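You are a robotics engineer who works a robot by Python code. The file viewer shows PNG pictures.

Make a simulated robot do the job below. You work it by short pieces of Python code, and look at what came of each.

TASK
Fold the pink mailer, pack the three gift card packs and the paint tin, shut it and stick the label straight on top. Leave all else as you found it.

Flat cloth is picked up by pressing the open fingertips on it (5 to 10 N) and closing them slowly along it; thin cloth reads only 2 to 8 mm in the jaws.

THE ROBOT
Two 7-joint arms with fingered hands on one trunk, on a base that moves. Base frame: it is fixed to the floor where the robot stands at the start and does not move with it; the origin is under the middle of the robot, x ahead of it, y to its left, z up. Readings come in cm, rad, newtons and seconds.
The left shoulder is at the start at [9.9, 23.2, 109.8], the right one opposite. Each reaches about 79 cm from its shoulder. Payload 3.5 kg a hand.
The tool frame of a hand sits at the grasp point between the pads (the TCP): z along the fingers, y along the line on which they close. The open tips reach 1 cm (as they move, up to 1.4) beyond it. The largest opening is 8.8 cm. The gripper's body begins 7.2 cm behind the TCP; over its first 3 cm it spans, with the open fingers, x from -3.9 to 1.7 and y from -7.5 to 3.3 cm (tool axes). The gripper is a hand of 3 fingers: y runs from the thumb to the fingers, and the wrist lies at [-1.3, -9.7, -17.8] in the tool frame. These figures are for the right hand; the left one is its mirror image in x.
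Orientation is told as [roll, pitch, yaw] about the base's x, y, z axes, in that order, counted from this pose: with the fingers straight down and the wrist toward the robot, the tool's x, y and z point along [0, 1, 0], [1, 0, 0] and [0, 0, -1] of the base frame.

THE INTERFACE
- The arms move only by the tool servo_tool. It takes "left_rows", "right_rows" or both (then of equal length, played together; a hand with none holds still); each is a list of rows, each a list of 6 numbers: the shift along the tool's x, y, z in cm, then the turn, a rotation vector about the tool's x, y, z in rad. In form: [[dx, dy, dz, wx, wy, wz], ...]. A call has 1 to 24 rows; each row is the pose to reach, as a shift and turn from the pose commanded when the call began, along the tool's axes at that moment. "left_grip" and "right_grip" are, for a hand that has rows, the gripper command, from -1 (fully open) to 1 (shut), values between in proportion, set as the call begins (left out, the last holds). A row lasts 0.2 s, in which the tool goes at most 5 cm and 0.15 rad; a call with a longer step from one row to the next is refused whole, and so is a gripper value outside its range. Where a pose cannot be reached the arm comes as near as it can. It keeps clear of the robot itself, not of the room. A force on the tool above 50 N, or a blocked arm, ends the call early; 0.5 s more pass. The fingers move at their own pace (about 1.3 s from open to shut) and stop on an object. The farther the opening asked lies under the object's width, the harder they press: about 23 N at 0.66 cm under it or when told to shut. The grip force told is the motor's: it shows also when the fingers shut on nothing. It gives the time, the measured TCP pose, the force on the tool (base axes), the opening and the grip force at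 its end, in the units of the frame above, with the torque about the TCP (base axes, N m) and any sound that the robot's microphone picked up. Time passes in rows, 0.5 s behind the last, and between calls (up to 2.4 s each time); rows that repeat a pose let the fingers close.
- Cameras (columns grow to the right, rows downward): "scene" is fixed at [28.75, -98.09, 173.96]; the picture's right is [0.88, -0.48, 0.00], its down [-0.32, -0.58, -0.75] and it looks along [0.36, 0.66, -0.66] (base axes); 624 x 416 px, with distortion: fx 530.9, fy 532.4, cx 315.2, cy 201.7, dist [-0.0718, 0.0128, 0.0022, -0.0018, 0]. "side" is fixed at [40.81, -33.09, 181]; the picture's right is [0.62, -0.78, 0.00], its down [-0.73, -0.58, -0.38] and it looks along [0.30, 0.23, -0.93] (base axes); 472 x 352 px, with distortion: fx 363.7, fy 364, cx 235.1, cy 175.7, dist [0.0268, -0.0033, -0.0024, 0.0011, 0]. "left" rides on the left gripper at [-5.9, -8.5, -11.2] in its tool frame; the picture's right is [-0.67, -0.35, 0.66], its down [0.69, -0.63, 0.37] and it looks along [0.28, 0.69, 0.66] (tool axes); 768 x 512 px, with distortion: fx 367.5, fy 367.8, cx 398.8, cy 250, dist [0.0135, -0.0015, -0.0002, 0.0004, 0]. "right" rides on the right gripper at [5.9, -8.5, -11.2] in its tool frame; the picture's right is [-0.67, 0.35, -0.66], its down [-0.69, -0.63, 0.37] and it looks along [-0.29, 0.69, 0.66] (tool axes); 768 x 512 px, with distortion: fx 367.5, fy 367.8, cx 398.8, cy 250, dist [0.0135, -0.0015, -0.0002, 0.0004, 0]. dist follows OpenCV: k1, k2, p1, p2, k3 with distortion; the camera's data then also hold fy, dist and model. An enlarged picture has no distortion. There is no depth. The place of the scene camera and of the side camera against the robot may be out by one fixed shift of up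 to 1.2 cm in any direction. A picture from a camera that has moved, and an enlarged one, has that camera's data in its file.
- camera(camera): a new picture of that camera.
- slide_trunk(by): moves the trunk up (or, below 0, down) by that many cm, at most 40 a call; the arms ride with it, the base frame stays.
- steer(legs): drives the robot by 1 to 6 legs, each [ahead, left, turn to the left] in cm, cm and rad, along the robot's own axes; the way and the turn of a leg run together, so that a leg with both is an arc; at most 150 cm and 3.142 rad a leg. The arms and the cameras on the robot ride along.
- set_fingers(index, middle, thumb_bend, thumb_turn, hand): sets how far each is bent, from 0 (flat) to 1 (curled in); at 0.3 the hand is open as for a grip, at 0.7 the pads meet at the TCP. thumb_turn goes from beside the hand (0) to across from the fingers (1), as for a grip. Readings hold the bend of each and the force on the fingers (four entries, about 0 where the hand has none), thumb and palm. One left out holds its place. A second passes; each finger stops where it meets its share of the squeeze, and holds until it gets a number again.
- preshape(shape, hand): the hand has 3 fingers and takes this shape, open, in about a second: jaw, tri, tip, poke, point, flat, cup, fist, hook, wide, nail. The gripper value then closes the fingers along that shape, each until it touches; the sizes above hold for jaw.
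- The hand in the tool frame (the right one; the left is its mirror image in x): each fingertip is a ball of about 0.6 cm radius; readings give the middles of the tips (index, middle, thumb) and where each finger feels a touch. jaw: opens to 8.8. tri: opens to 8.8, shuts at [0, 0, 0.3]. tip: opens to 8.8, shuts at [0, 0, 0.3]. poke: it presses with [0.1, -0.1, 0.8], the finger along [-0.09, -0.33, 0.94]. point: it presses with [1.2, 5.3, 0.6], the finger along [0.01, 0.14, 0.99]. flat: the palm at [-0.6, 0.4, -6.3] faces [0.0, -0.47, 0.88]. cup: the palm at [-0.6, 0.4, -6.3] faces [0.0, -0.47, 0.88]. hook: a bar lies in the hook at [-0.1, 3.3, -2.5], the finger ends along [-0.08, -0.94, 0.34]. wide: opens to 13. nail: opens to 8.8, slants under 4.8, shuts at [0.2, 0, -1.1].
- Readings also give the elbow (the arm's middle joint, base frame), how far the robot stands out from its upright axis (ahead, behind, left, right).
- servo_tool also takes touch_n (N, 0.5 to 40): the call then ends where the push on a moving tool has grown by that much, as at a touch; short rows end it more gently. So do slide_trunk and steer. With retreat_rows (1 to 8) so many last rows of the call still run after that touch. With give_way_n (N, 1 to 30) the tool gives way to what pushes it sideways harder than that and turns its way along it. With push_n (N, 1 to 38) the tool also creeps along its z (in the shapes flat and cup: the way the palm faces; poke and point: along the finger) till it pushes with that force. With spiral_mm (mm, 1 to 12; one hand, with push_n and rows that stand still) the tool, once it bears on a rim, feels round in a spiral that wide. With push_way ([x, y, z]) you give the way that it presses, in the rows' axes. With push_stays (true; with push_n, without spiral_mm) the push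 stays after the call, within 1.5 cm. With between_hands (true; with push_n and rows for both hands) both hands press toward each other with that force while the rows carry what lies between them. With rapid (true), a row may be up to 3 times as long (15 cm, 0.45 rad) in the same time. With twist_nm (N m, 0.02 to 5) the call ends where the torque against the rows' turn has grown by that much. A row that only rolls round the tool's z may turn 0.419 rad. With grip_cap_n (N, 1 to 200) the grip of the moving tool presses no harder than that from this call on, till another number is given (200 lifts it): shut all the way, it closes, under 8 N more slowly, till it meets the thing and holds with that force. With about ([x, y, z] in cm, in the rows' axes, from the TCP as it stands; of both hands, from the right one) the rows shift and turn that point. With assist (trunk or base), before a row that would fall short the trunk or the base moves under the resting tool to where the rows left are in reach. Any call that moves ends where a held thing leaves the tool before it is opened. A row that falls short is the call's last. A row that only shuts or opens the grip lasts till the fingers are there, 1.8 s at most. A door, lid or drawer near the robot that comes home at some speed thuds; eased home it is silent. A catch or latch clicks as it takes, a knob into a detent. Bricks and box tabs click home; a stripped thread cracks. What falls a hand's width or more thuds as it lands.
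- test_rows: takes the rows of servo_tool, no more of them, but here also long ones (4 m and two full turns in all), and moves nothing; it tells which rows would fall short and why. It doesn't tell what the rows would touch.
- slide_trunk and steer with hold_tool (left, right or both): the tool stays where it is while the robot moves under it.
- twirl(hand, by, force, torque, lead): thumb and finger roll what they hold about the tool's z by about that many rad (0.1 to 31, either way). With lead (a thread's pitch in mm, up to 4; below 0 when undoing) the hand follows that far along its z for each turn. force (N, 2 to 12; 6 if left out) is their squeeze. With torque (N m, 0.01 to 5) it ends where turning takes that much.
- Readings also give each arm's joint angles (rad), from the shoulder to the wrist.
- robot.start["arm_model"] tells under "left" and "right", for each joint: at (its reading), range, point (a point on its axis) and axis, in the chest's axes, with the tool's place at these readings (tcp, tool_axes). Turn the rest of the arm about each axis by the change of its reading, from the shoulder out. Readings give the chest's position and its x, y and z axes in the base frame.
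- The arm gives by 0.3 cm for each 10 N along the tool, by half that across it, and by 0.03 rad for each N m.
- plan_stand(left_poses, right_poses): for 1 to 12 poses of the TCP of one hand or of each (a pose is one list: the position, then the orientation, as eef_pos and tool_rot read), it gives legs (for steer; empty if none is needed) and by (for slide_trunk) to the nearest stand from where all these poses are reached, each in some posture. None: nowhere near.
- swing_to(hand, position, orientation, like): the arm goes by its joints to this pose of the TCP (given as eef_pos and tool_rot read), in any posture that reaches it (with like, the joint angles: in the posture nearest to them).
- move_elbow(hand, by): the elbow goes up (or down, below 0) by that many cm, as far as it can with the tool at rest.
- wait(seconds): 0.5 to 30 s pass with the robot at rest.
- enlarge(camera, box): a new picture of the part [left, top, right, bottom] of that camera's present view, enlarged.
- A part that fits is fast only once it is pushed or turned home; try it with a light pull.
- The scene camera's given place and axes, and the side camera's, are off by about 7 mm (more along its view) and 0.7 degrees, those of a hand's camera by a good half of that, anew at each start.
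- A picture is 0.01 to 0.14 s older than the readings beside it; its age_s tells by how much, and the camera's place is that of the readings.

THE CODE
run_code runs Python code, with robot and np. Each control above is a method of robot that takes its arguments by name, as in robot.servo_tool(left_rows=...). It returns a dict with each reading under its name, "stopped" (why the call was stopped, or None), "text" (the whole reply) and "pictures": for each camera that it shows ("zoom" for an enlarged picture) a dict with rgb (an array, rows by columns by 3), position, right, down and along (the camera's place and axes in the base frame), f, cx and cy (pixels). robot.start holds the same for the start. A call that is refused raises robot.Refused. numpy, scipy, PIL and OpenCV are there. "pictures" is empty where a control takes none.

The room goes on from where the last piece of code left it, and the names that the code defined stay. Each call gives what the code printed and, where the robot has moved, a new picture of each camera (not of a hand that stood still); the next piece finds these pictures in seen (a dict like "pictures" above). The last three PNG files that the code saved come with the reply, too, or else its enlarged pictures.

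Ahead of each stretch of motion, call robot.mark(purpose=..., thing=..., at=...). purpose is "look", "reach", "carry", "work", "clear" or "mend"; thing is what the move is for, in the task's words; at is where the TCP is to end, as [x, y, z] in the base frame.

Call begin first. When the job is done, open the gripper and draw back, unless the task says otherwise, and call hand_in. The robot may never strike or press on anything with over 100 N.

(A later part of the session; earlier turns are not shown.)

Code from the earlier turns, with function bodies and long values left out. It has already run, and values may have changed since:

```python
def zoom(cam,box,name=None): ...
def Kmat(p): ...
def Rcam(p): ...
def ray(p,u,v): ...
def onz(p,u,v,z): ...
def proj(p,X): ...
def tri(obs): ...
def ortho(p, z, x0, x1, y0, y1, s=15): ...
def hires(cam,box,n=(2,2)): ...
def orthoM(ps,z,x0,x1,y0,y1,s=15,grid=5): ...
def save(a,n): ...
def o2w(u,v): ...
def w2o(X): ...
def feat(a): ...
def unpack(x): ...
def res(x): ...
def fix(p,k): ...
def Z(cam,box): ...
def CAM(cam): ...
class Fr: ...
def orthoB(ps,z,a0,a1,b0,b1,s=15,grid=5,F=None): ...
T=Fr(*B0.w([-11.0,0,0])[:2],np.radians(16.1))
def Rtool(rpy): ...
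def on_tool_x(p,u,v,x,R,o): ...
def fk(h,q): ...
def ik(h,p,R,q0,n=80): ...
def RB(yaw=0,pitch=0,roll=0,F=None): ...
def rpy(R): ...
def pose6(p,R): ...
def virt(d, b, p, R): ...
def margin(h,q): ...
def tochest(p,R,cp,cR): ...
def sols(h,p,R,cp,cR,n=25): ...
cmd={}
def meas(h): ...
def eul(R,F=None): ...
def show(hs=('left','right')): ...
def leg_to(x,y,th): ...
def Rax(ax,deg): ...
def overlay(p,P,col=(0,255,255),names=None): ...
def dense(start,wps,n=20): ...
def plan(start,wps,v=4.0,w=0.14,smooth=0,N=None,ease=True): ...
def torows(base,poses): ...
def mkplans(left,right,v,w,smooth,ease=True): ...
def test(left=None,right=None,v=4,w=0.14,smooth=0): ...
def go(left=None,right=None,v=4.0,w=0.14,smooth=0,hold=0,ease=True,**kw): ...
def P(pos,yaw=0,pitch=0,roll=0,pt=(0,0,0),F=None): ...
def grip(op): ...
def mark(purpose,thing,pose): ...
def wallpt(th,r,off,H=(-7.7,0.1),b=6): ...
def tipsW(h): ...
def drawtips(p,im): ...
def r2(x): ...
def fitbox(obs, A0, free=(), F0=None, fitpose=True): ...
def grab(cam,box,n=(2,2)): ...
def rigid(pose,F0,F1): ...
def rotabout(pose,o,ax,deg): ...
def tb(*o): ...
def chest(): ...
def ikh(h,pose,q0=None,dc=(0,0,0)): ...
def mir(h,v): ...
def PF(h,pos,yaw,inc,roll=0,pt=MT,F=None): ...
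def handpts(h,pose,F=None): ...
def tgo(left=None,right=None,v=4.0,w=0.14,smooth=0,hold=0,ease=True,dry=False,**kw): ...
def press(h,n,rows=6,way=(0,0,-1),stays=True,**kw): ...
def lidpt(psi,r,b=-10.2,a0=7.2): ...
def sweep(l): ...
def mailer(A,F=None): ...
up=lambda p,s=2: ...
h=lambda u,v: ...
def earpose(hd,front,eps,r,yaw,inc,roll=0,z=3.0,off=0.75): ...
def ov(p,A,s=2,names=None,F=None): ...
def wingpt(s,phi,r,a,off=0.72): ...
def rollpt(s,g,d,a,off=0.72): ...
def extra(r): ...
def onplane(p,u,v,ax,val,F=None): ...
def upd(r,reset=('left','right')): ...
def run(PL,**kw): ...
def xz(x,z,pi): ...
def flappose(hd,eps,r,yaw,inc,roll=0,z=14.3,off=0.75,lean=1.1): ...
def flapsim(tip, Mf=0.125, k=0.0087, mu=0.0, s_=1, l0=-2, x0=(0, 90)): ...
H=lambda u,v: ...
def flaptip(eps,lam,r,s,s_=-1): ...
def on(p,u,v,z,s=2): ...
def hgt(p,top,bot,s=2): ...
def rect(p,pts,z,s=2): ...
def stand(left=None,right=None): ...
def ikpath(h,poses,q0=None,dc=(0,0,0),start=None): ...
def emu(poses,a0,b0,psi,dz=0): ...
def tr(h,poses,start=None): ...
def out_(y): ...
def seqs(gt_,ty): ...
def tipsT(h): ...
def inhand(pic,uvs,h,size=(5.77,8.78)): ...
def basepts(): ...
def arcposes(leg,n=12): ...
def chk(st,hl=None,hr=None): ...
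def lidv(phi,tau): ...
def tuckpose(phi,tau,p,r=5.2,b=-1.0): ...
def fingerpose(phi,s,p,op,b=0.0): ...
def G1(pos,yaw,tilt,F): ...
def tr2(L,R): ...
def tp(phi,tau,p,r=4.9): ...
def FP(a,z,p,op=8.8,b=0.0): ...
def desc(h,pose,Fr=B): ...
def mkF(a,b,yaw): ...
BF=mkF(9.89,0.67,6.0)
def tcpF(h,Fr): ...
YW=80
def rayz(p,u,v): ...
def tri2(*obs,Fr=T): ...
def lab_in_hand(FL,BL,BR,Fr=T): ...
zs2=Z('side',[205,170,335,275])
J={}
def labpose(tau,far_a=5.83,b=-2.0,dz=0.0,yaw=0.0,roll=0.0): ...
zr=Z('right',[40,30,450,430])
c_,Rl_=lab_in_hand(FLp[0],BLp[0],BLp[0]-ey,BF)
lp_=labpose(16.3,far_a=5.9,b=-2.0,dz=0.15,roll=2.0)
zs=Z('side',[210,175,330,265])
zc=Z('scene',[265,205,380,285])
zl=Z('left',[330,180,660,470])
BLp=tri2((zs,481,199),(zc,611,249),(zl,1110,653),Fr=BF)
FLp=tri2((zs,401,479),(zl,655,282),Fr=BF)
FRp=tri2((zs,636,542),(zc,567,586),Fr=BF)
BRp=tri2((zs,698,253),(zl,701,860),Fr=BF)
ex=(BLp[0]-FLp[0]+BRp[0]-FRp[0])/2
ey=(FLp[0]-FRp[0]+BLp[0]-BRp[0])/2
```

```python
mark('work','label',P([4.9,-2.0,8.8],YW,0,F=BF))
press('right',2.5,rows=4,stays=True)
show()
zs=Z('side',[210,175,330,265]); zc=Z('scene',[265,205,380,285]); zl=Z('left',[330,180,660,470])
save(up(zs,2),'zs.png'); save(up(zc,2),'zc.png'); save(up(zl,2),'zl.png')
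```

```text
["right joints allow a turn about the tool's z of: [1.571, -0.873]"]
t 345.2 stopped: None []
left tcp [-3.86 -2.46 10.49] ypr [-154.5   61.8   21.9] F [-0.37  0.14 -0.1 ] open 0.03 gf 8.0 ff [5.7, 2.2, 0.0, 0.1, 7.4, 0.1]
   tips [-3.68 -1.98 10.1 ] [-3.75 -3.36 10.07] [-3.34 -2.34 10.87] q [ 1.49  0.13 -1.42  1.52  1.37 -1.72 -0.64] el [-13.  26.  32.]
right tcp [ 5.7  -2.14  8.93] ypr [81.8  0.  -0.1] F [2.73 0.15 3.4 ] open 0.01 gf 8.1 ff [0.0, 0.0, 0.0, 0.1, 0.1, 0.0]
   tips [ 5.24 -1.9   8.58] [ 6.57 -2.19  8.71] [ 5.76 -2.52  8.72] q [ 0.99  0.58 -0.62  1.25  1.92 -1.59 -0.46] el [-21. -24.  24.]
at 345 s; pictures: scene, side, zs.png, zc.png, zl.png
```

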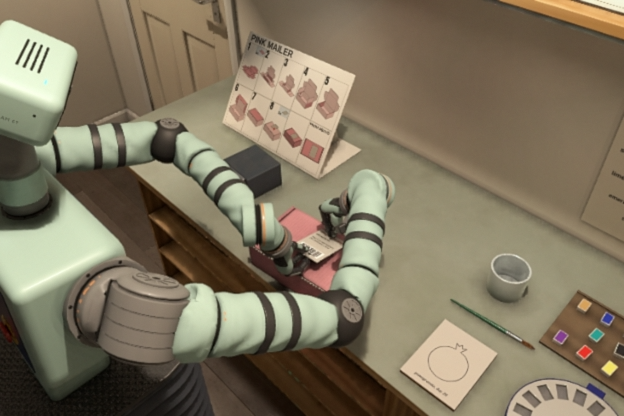

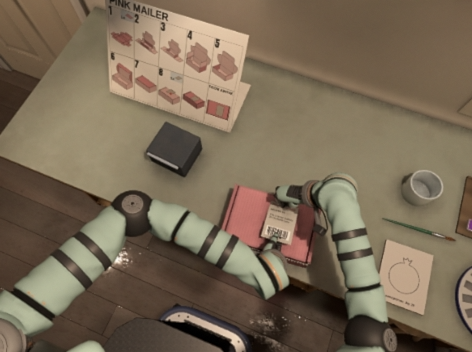

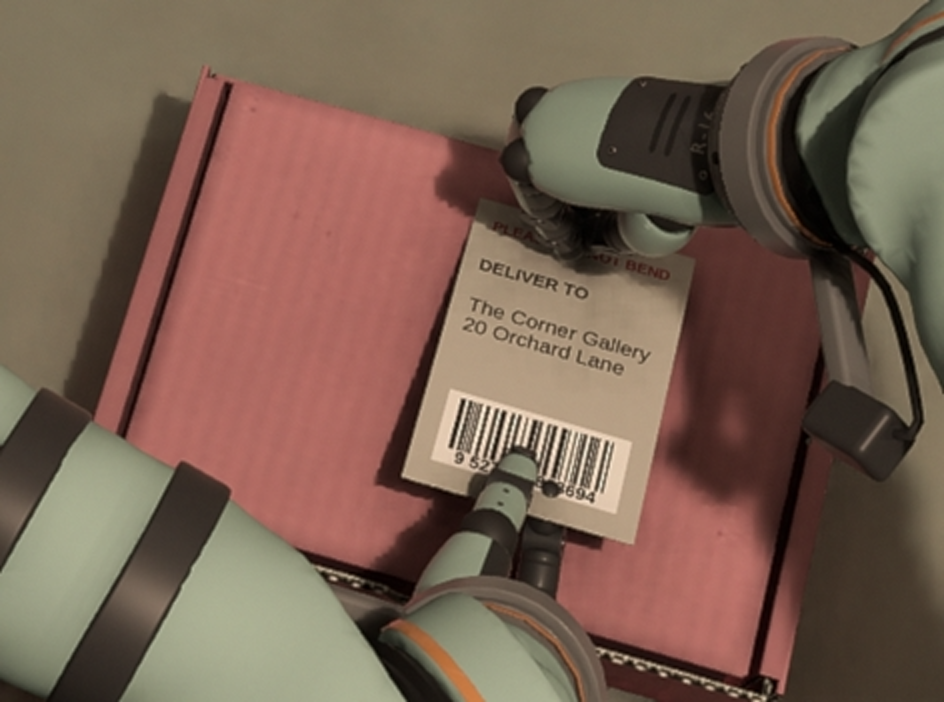

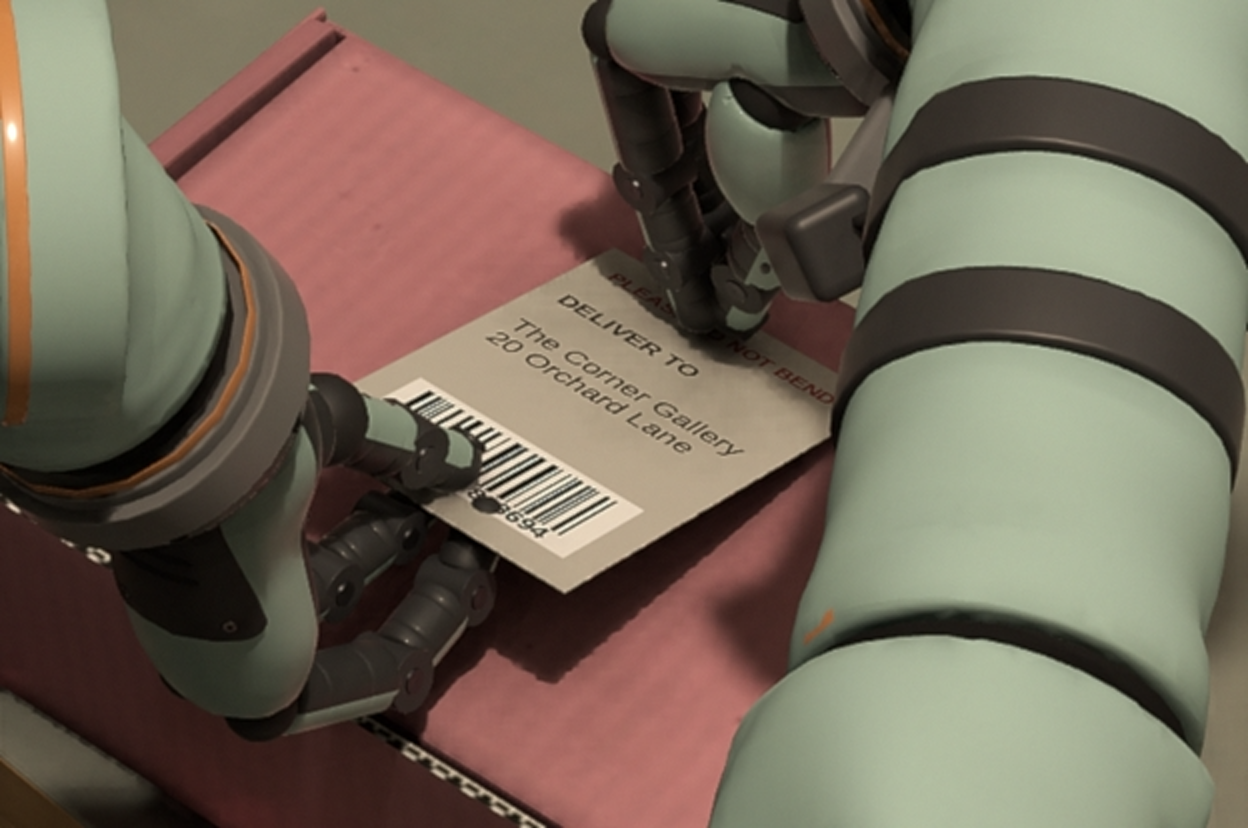

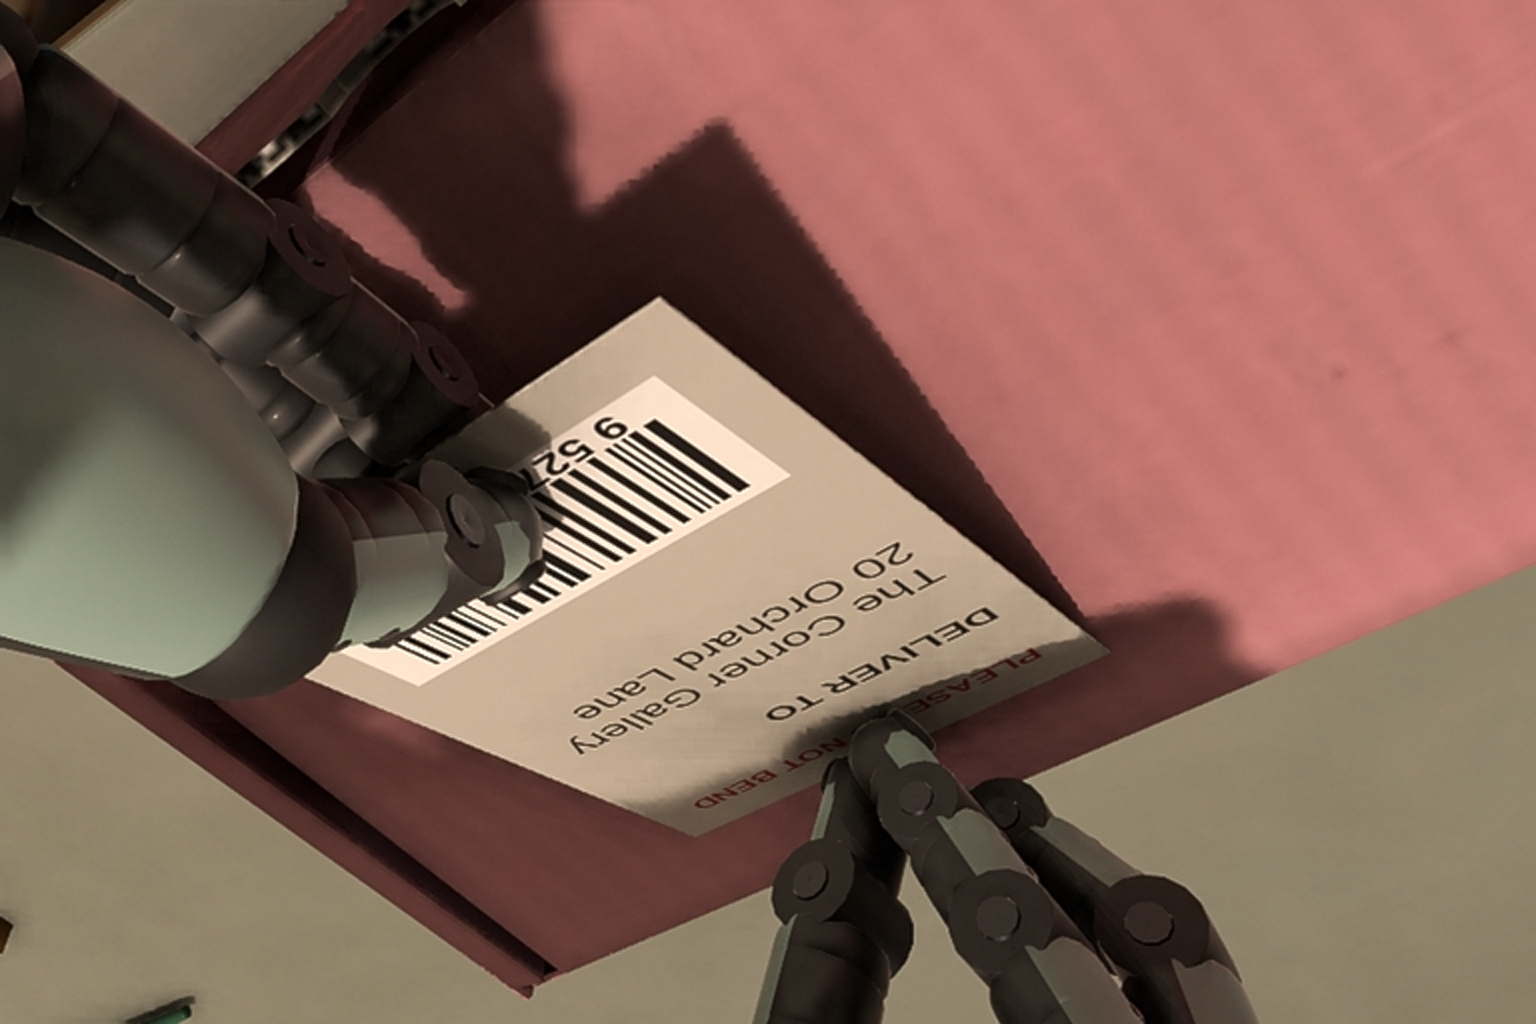

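```python
cmd['left']=meas('left')
p0_,R0_=cmd['left']
def sh_(da,dz,db=0): return (p0_+BF.R@np.array([da,db,dz]),R0_)
seq_=[sh_(0,0.1),sh_(0,0.2),sh_(0,0.2),sh_(-0.3,0.2),sh_(-0.8,0.2),sh_(-1.4,0.2),sh_(-2.1,0.2),sh_(-3.2,0.4),sh_(-4.6,0.8),sh_(-5.6,1.2)]
mark('clear','label',seq_[-1])
r=run({'left':seq_},lg=grip(1.5))
show()
zs=Z('side',[210,175,330,265]); zc=Z('scene',[265,205,380,285]); zl=Z('left',[330,180,660,470])
save(up(zs,2),'zs.png'); save(up(zc,2),'zc.png'); save(up(zl,2),'zl.png')
```

```text
>> ["left joints allow a turn about the tool's z of: [0.873, -2.793]"]
t 347.8 stopped: None []
left tcp [-9.45 -2.63 11.84] ypr [-154.5   61.6   21.9] F [-1.11  0.74  0.7 ] open 1.52 gf 0.1 ff [0.1, 0.1, 0.0, 0.1, 0.0, 0.1]
   tips [-9.86 -2.38 10.43] [-9.69 -3.71 10.68] [-8.72 -2.33 13.02] q [ 1.54  0.1  -1.46  1.68  1.45 -1.85 -0.41] el [-14.  25.  33.]
right tcp [ 5.61 -2.19  8.55] ypr [81.8  0.   0.1] F [-0.23  0.51  0.6 ] open 0.01 gf 8.3 ff [0.0, 0.0, 0.0, 0.1, 0.0, 0.0]
   tips [ 5.08 -1.92  8.21] [ 6.48 -2.24  8.33] [ 5.63 -2.54  8.39] q [ 0.99  0.57 -0.62  1.25  1.91 -1.58 -0.46] el [-21. -24.  24.]
at 348 s; pictures: scene, right, left, side, zs.png, zc.png, zl.png
```

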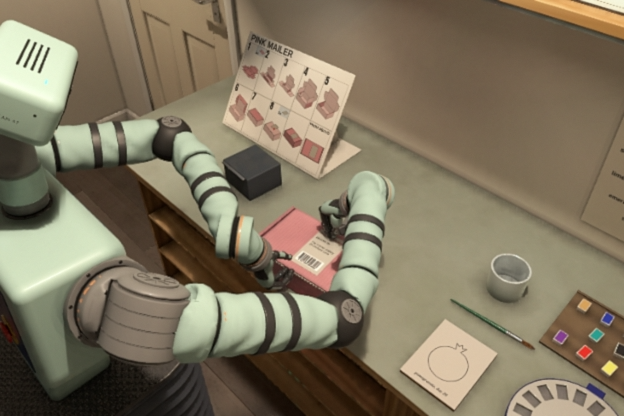

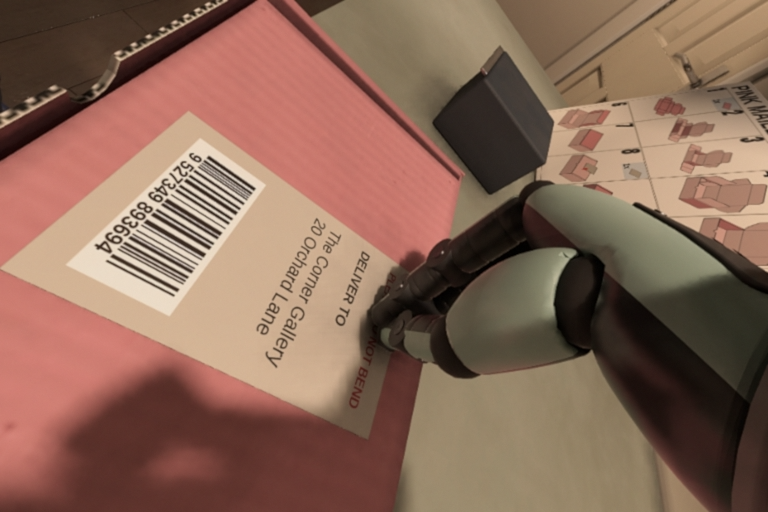

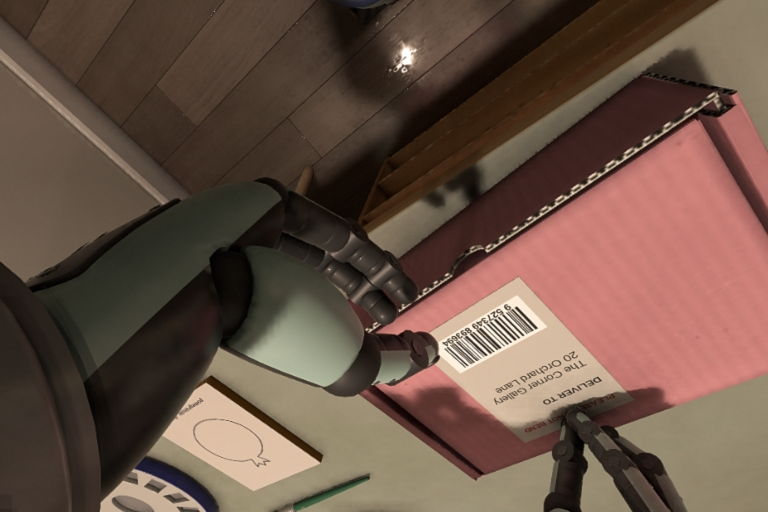

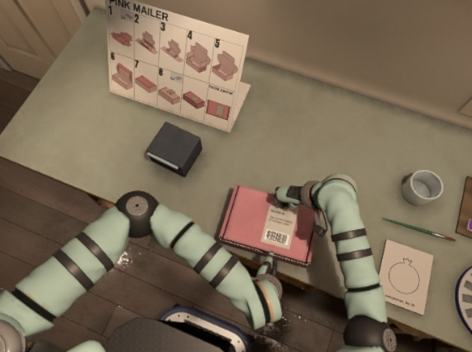

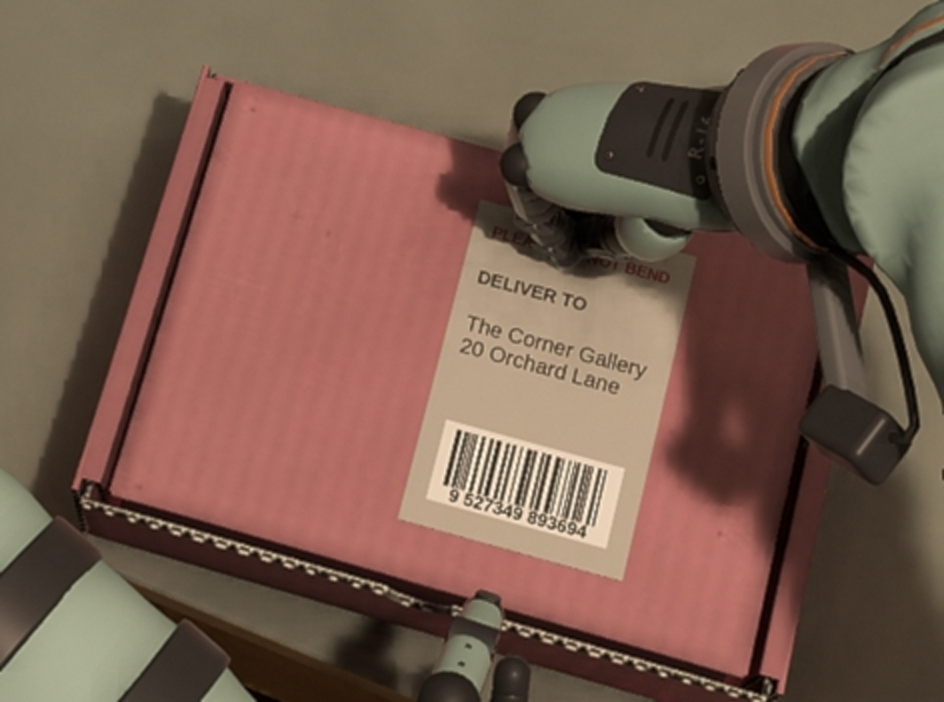

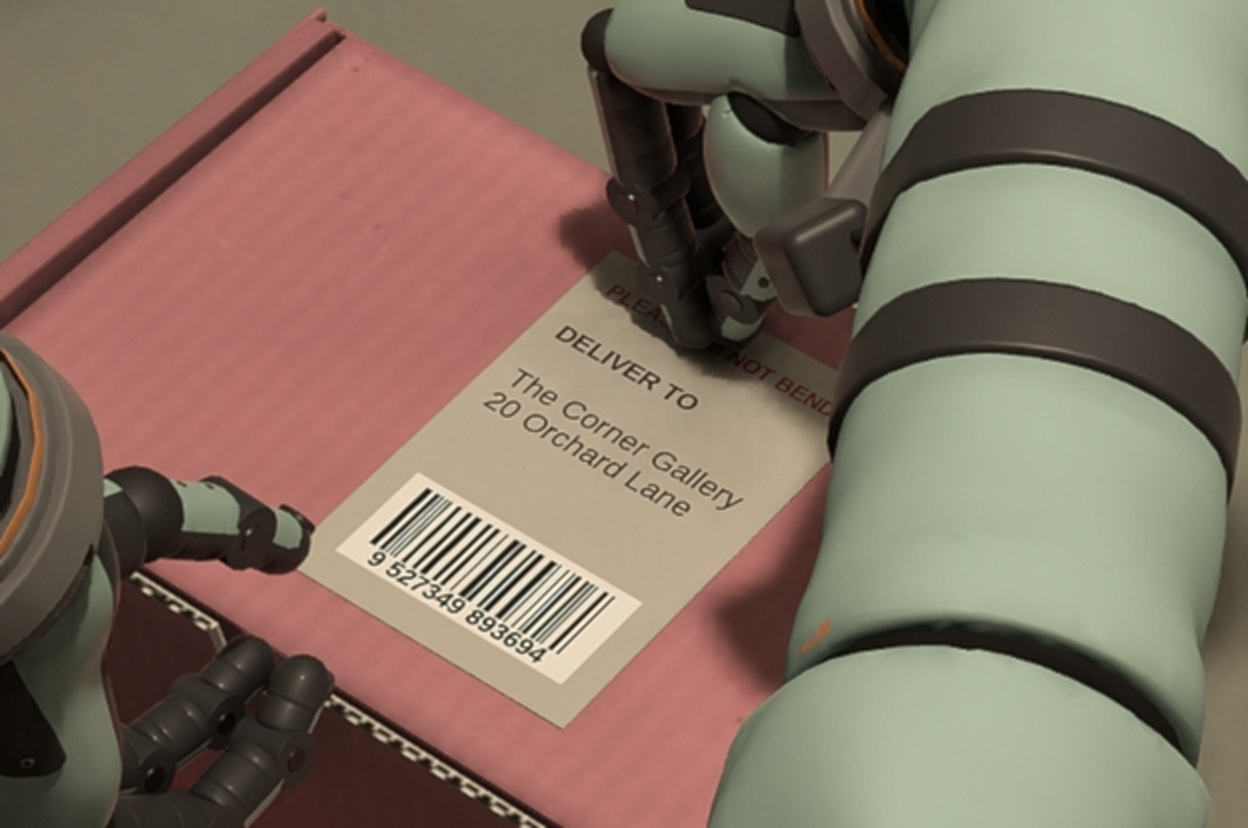

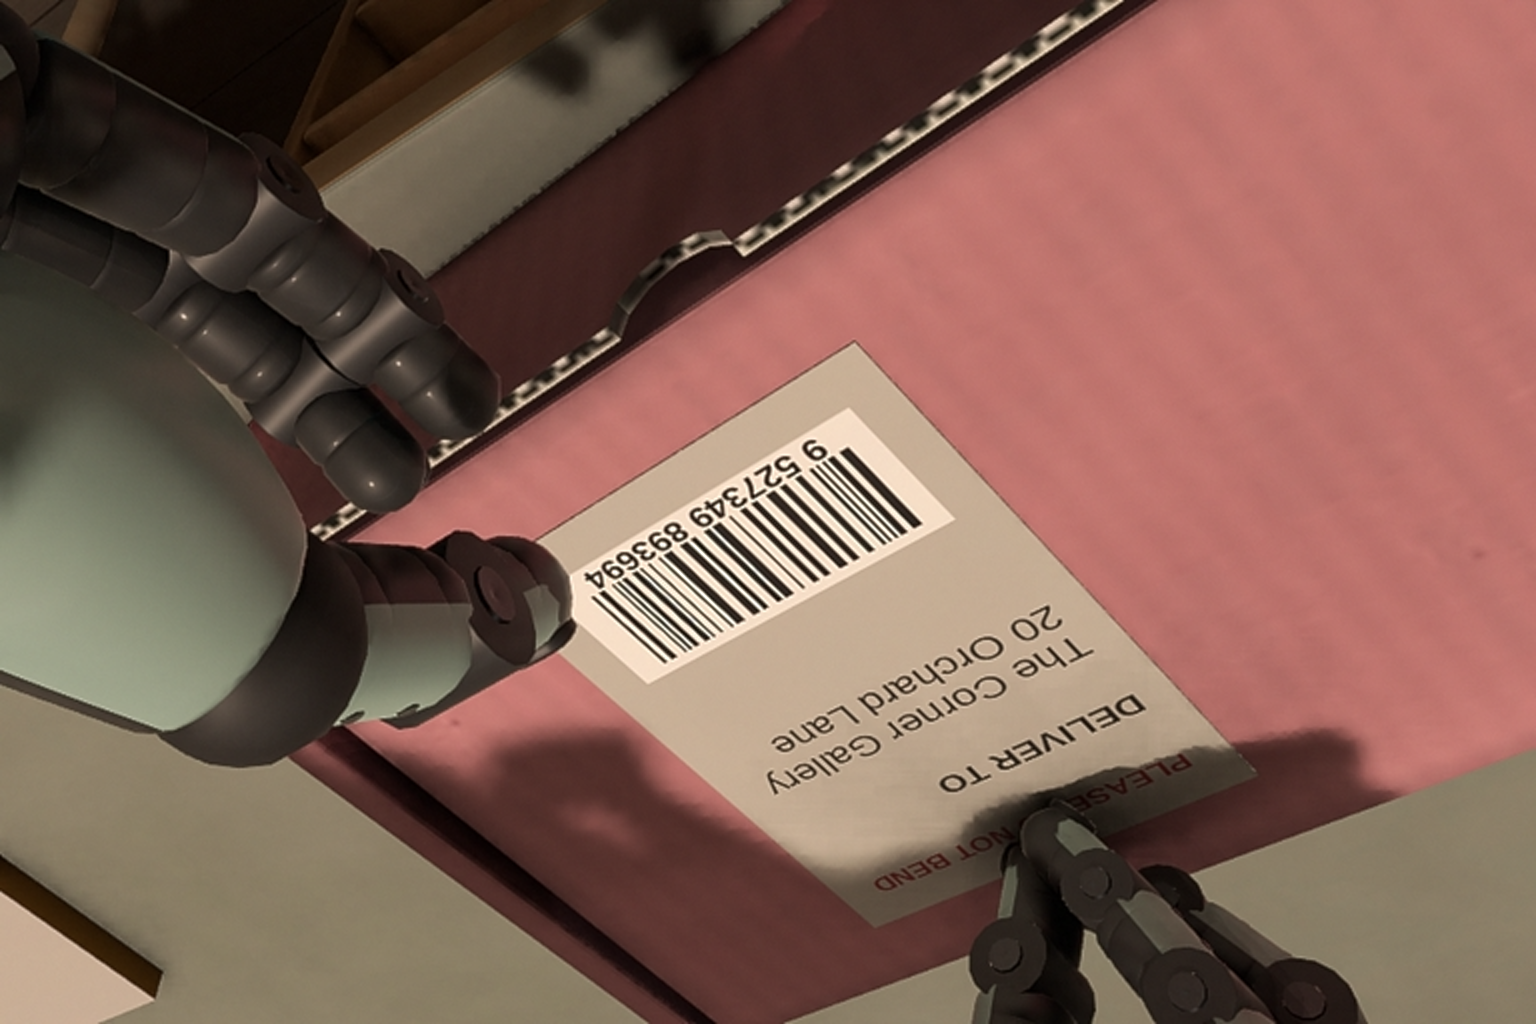

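```python
lab0=[tri2((zs,480,199),(zl,1256,774),Fr=BF)[0],tri2((zs,398,518),(zl,855,342),Fr=BF)[0],tri2((zs,623,581),(zc,563,728),Fr=BF)[0],tri2((zs,696,257),(zl,876,927),Fr=BF)[0]]
print(np.array(lab0), np.mean(lab0,0)); ex=(lab0[0]-lab0[1]+lab0[3]-lab0[2])/2; print('yaw',np.degrees(np.arctan2(ex[1],ex[0])))
cmd['left']=meas('left')
Lp_=[G1([-12,3,15],0,27,BF),G1([-13,16,18],-10,27,BF)]
if tgo(left=Lp_,v=3.5,w=0.1,smooth=1,dry=True):
    mark('clear','label',Lp_[-1])
    r=tgo(left=Lp_,v=3.5,w=0.1,smooth=1,lg=-1)
    show()
    mark('work','label',P([4.9,-2.0,8.3],YW,0,F=BF))
    press('right',7,rows=5,stays=True)
    show(['right']); print(BF.l(meas('right')[0]))
    zs=Z('side',[210,175,330,265]); save(up(zs,2),'zs.png')
```

```text
[[ 5.82  1.42  7.38]
 [-5.63  1.31  6.99]
 [-5.57 -6.25  7.2 ]
 [ 5.82 -6.18  7.47]] [ 0.11 -2.42  7.26]
yaw 0.4348212927096336
7 rows; every row is in reach
>> ["left joints allow a turn about the tool's z of: [1.571, -0.349]"]
t 349.8 stopped: None []
left tcp [-13.24  15.42  17.98] ypr [172.4  63.2   0.8] F [-0.11 -0.28  0.1 ] open 8.28 gf 0.0 ff [0.0, 0.0, 0.0, 0.0, 0.0, 0.0]
   tips [-15.17  16.16  13.46] [-15.26  14.76  13.46] [-10.94  15.14  22.37] q [ 1.59  0.67 -1.46  2.45  1.68 -2.   -0.44] el [-12.  41.  39.]
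right tcp [ 5.62 -2.16  8.52] ypr [81.8  0.1 -0.1] F [-0.55 -0.33  2.1 ] open 0.01 gf 8.2 ff [0.1, 0.1, 0.1, 0.0, 0.0, 0.0]
   tips [ 5.09 -1.89  8.18] [ 6.49 -2.22  8.3 ] [ 5.64 -2.51  8.36] q [ 0.99  0.57 -0.62  1.24  1.91 -1.58 -0.47] el [-21. -24.  24.]
["right joints allow a turn about the tool's z of: [3.142, -0.873]"]
t 351.1 stopped: None []
right tcp [ 5.57 -1.99  8.62] ypr [81.8  0.  -0.2] F [ 0.5  -0.94  8.5 ] open 0.01 gf 8.2 ff [0.0, 0.1, 0.0, 0.0, 0.0, 0.0]
   tips [ 5.04 -1.72  8.28] [ 6.44 -2.05  8.4 ] [ 5.59 -2.34  8.46] q [ 0.99  0.57 -0.62  1.24  1.91 -1.58 -0.47] el [-21. -24.  24.]
[ 4.97 -1.77  8.62]
at 351 s; pictures: scene, left, side, zs.png
```

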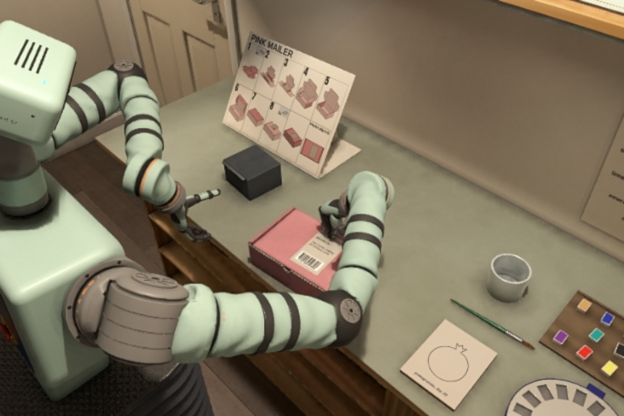

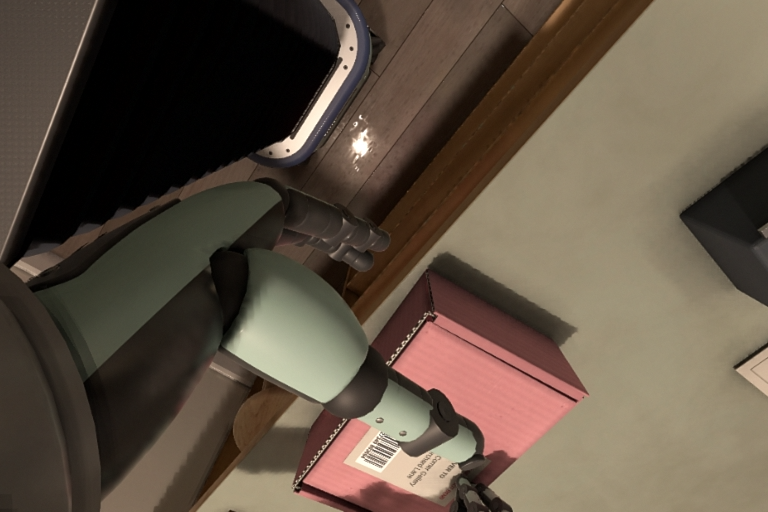

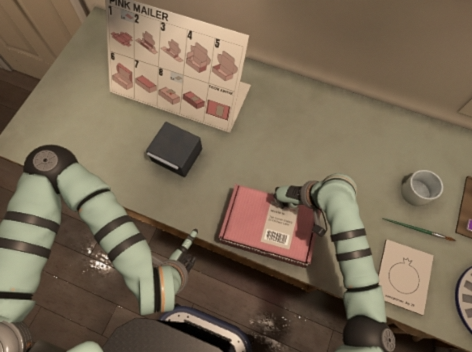

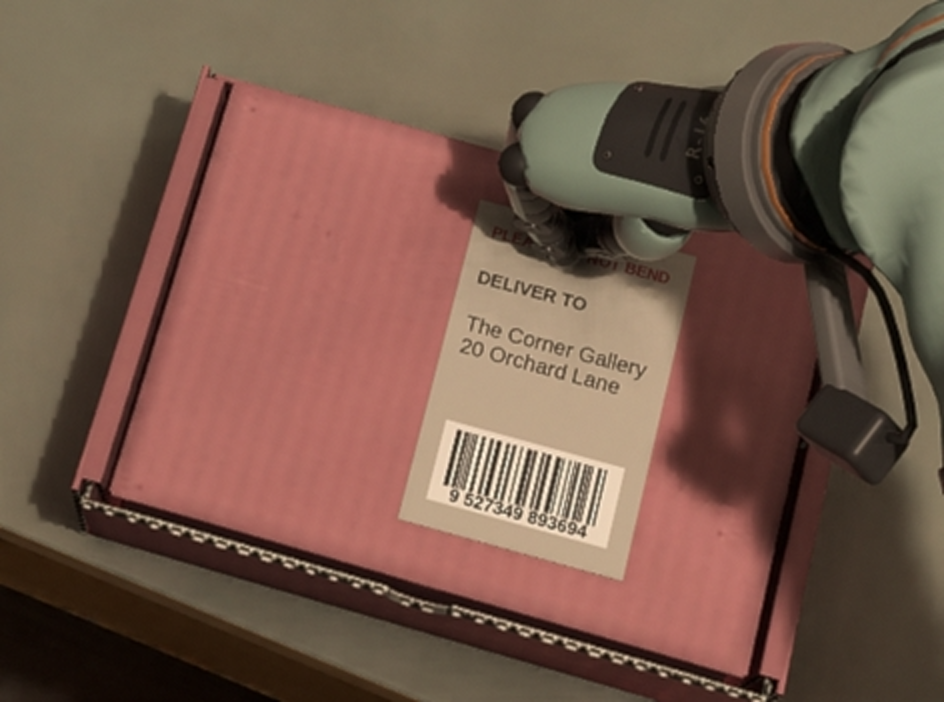

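```python
cmd['right']=meas('right')
zc_=BF.l(cmd['right'][0])[2]
def RP(a,b): return (BF.w(np.array([a,b,zc_+0.034*(a-5)])),cmd['right'][1])
seq_=[RP(a,-2.0-0.5*min(1,(5-a)/3)) for a in (4.6,4.0,3.2,2.4,1.6,0.8,0.2,0.0)]
mark('work','label',seq_[-1])
r=run({'right':seq_},push_n=6,push_way=[0,0,1],push_stays=True)
show(['right']); print(BF.l(meas('right')[0]))
zs=Z('side',[210,175,330,265]); save(up(zs,2),'zs.png')
```

```text
>> ["right joints allow a turn about the tool's z of: [2.793, -3.665]"]
t 353.2 stopped: None []
right tcp [ 0.57 -3.11  8.36] ypr [81.8 -0.1 -0.4] F [1.87 1.01 5.5 ] open 0.01 gf 8.6 ff [0.1, 0.1, 0.0, 0.1, 0.0, 0.0]
   tips [ 0.04 -2.84  8.02] [ 1.44 -3.16  8.15] [ 0.59 -3.45  8.2 ] q [ 0.86  0.68 -0.62  1.53  1.89 -1.55 -0.36] el [-24. -27.  22.]
[-0.06 -2.75  8.36]
at 353 s; pictures: scene, right, side, zs.png
```

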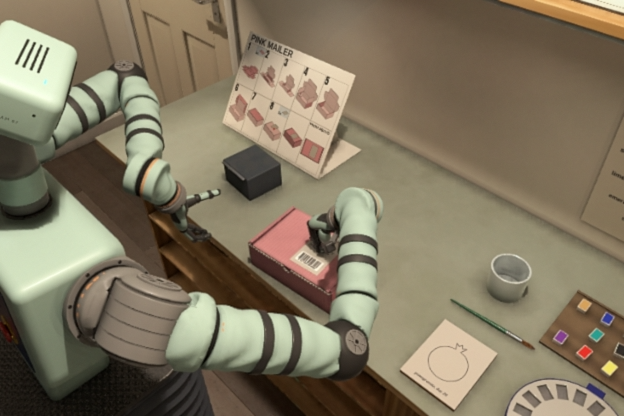

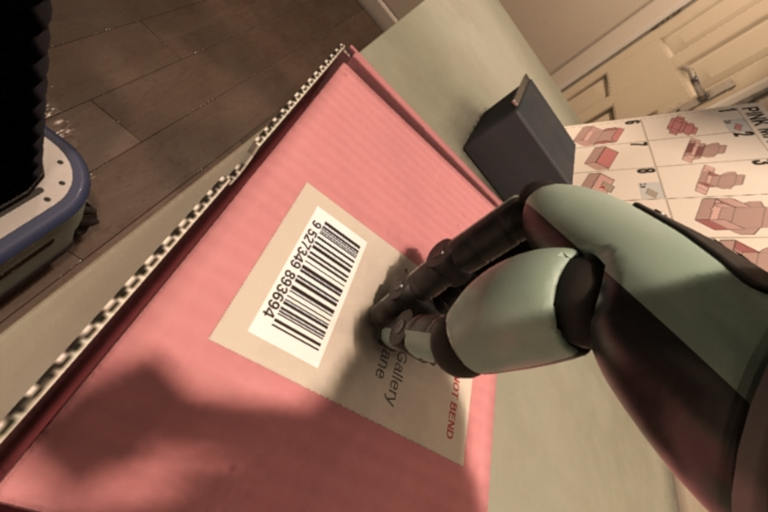

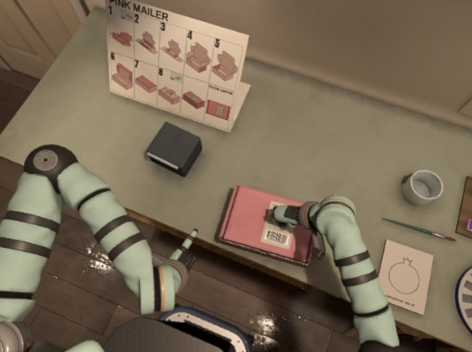

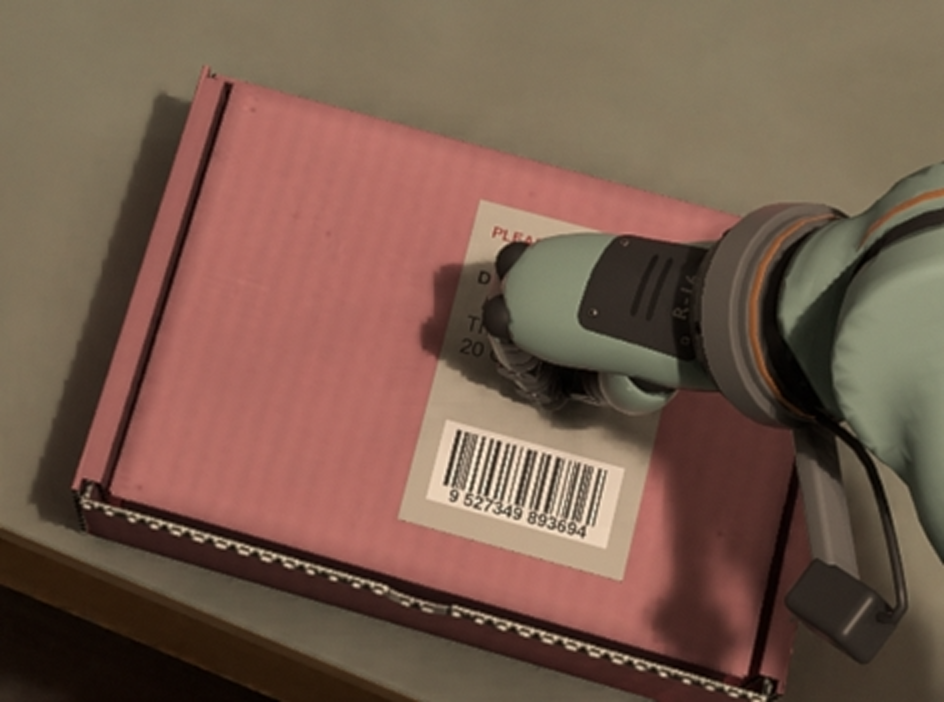

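```python
cmd['right']=meas('right')
zc_=BF.l(cmd['right'][0])[2]+0.17
way=np.array([BF.l(cmd['right'][0])[:2],(-4.1,-2.5),(-4.1,0.0),(5.0,0.0),(5.0,-5.4),(-4.1,-5.4)])
pts_=[]
for (p_a,p_b),n_ in zip(zip(way[:-1],way[1:]),(4,2,7,4,7)):
    for k_ in range(1,n_+1): pts_.append(p_a+(p_b-p_a)*k_/n_)
seq_=[RP(*q_) for q_ in pts_]
print(len(seq_), tr('right',seq_))
mark('work','label',seq_[-1])
r=run({'right':seq_},push_n=6,push_way=[0,0,1])
show(['right']); print(BF.l(meas('right')[0]))
zs=Z('side',[210,175,330,265]); save(up(zs,2),'zs.png')
```

```text
24 every row is in reach
>> ["right joints allow a turn about the tool's z of: [2.618, -3.84]"]
t 358.5 stopped: None []
right tcp [-3.29 -5.73  8.37] ypr [81.6 -0.1 -0.4] F [ 3.03 -0.17  8.3 ] open 0.01 gf 7.9 ff [0.0, 0.0, 0.0, 0.0, 0.0, 0.0]
   tips [-3.81 -5.46  8.03] [-2.42 -5.79  8.16] [-3.23 -5.99  8.21] q [ 0.75  0.81 -0.59  1.71  1.92 -1.52 -0.33] el [-28. -32.  22.]
[-3.98 -5.27  8.37]
at 358 s; pictures: scene, right, side, zs.png
```

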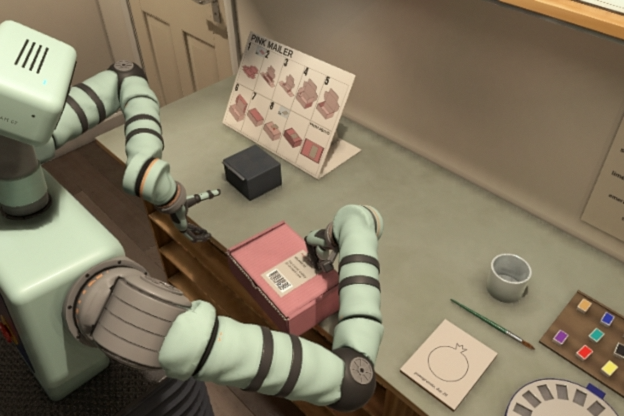

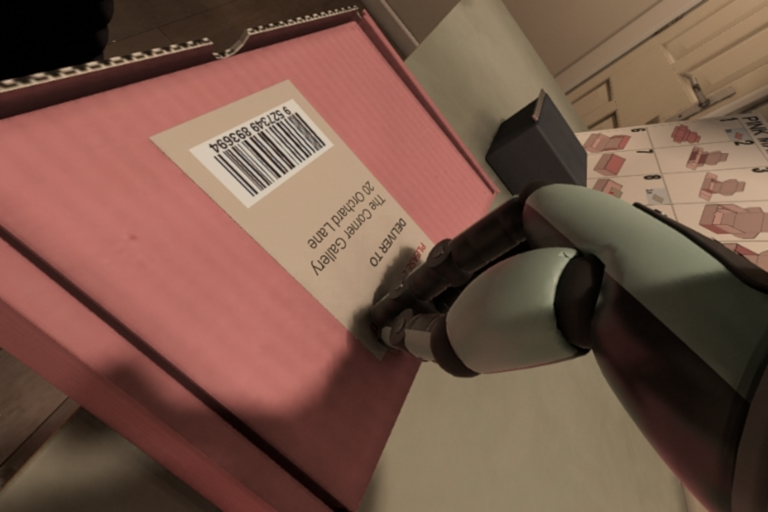

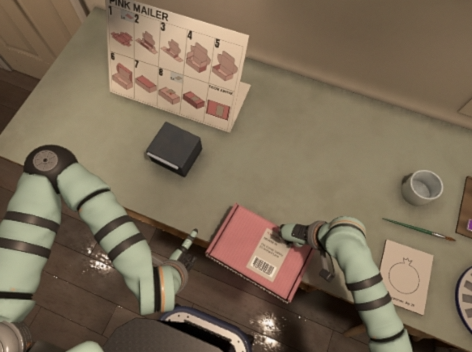

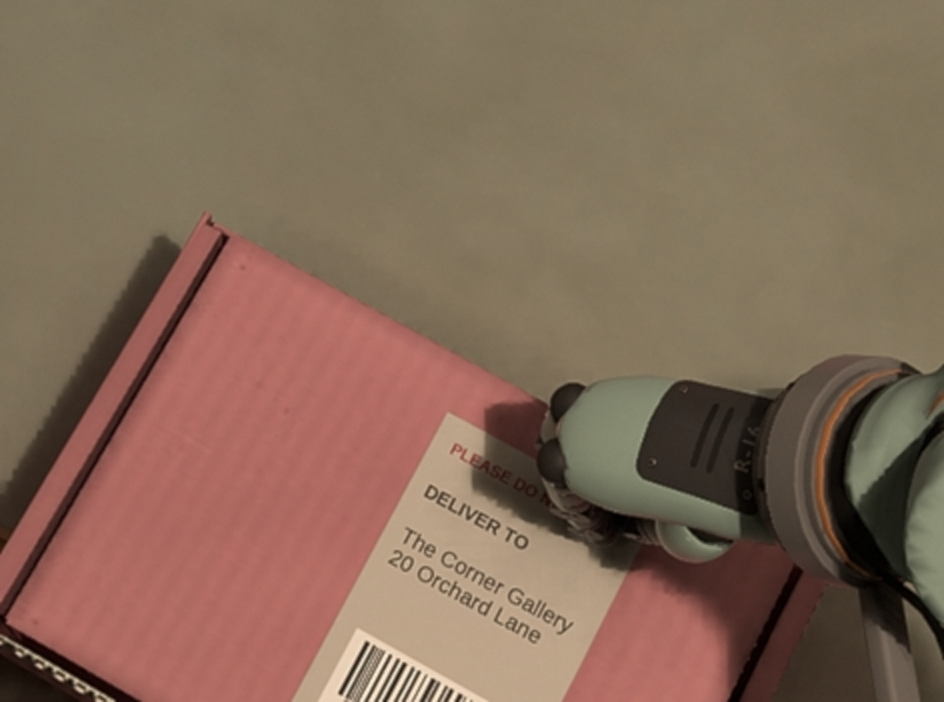

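```python
zs=Z('side',[190,195,330,310]); zc=Z('scene',[210,205,370,345]); zl=CAM('left')
save(up(zs,2),'zs.png'); save(up(zc,2),'zc.png'); save(up(zl,2),'zl.png')
print(T.l(meas('right')[0]),T.l(meas('left')[0]))
```

```text
[ 6.48 -4.99  8.37] [-5.18 15.42 17.99]
at 358 s; pictures: zs.png, zc.png, zl.png
```

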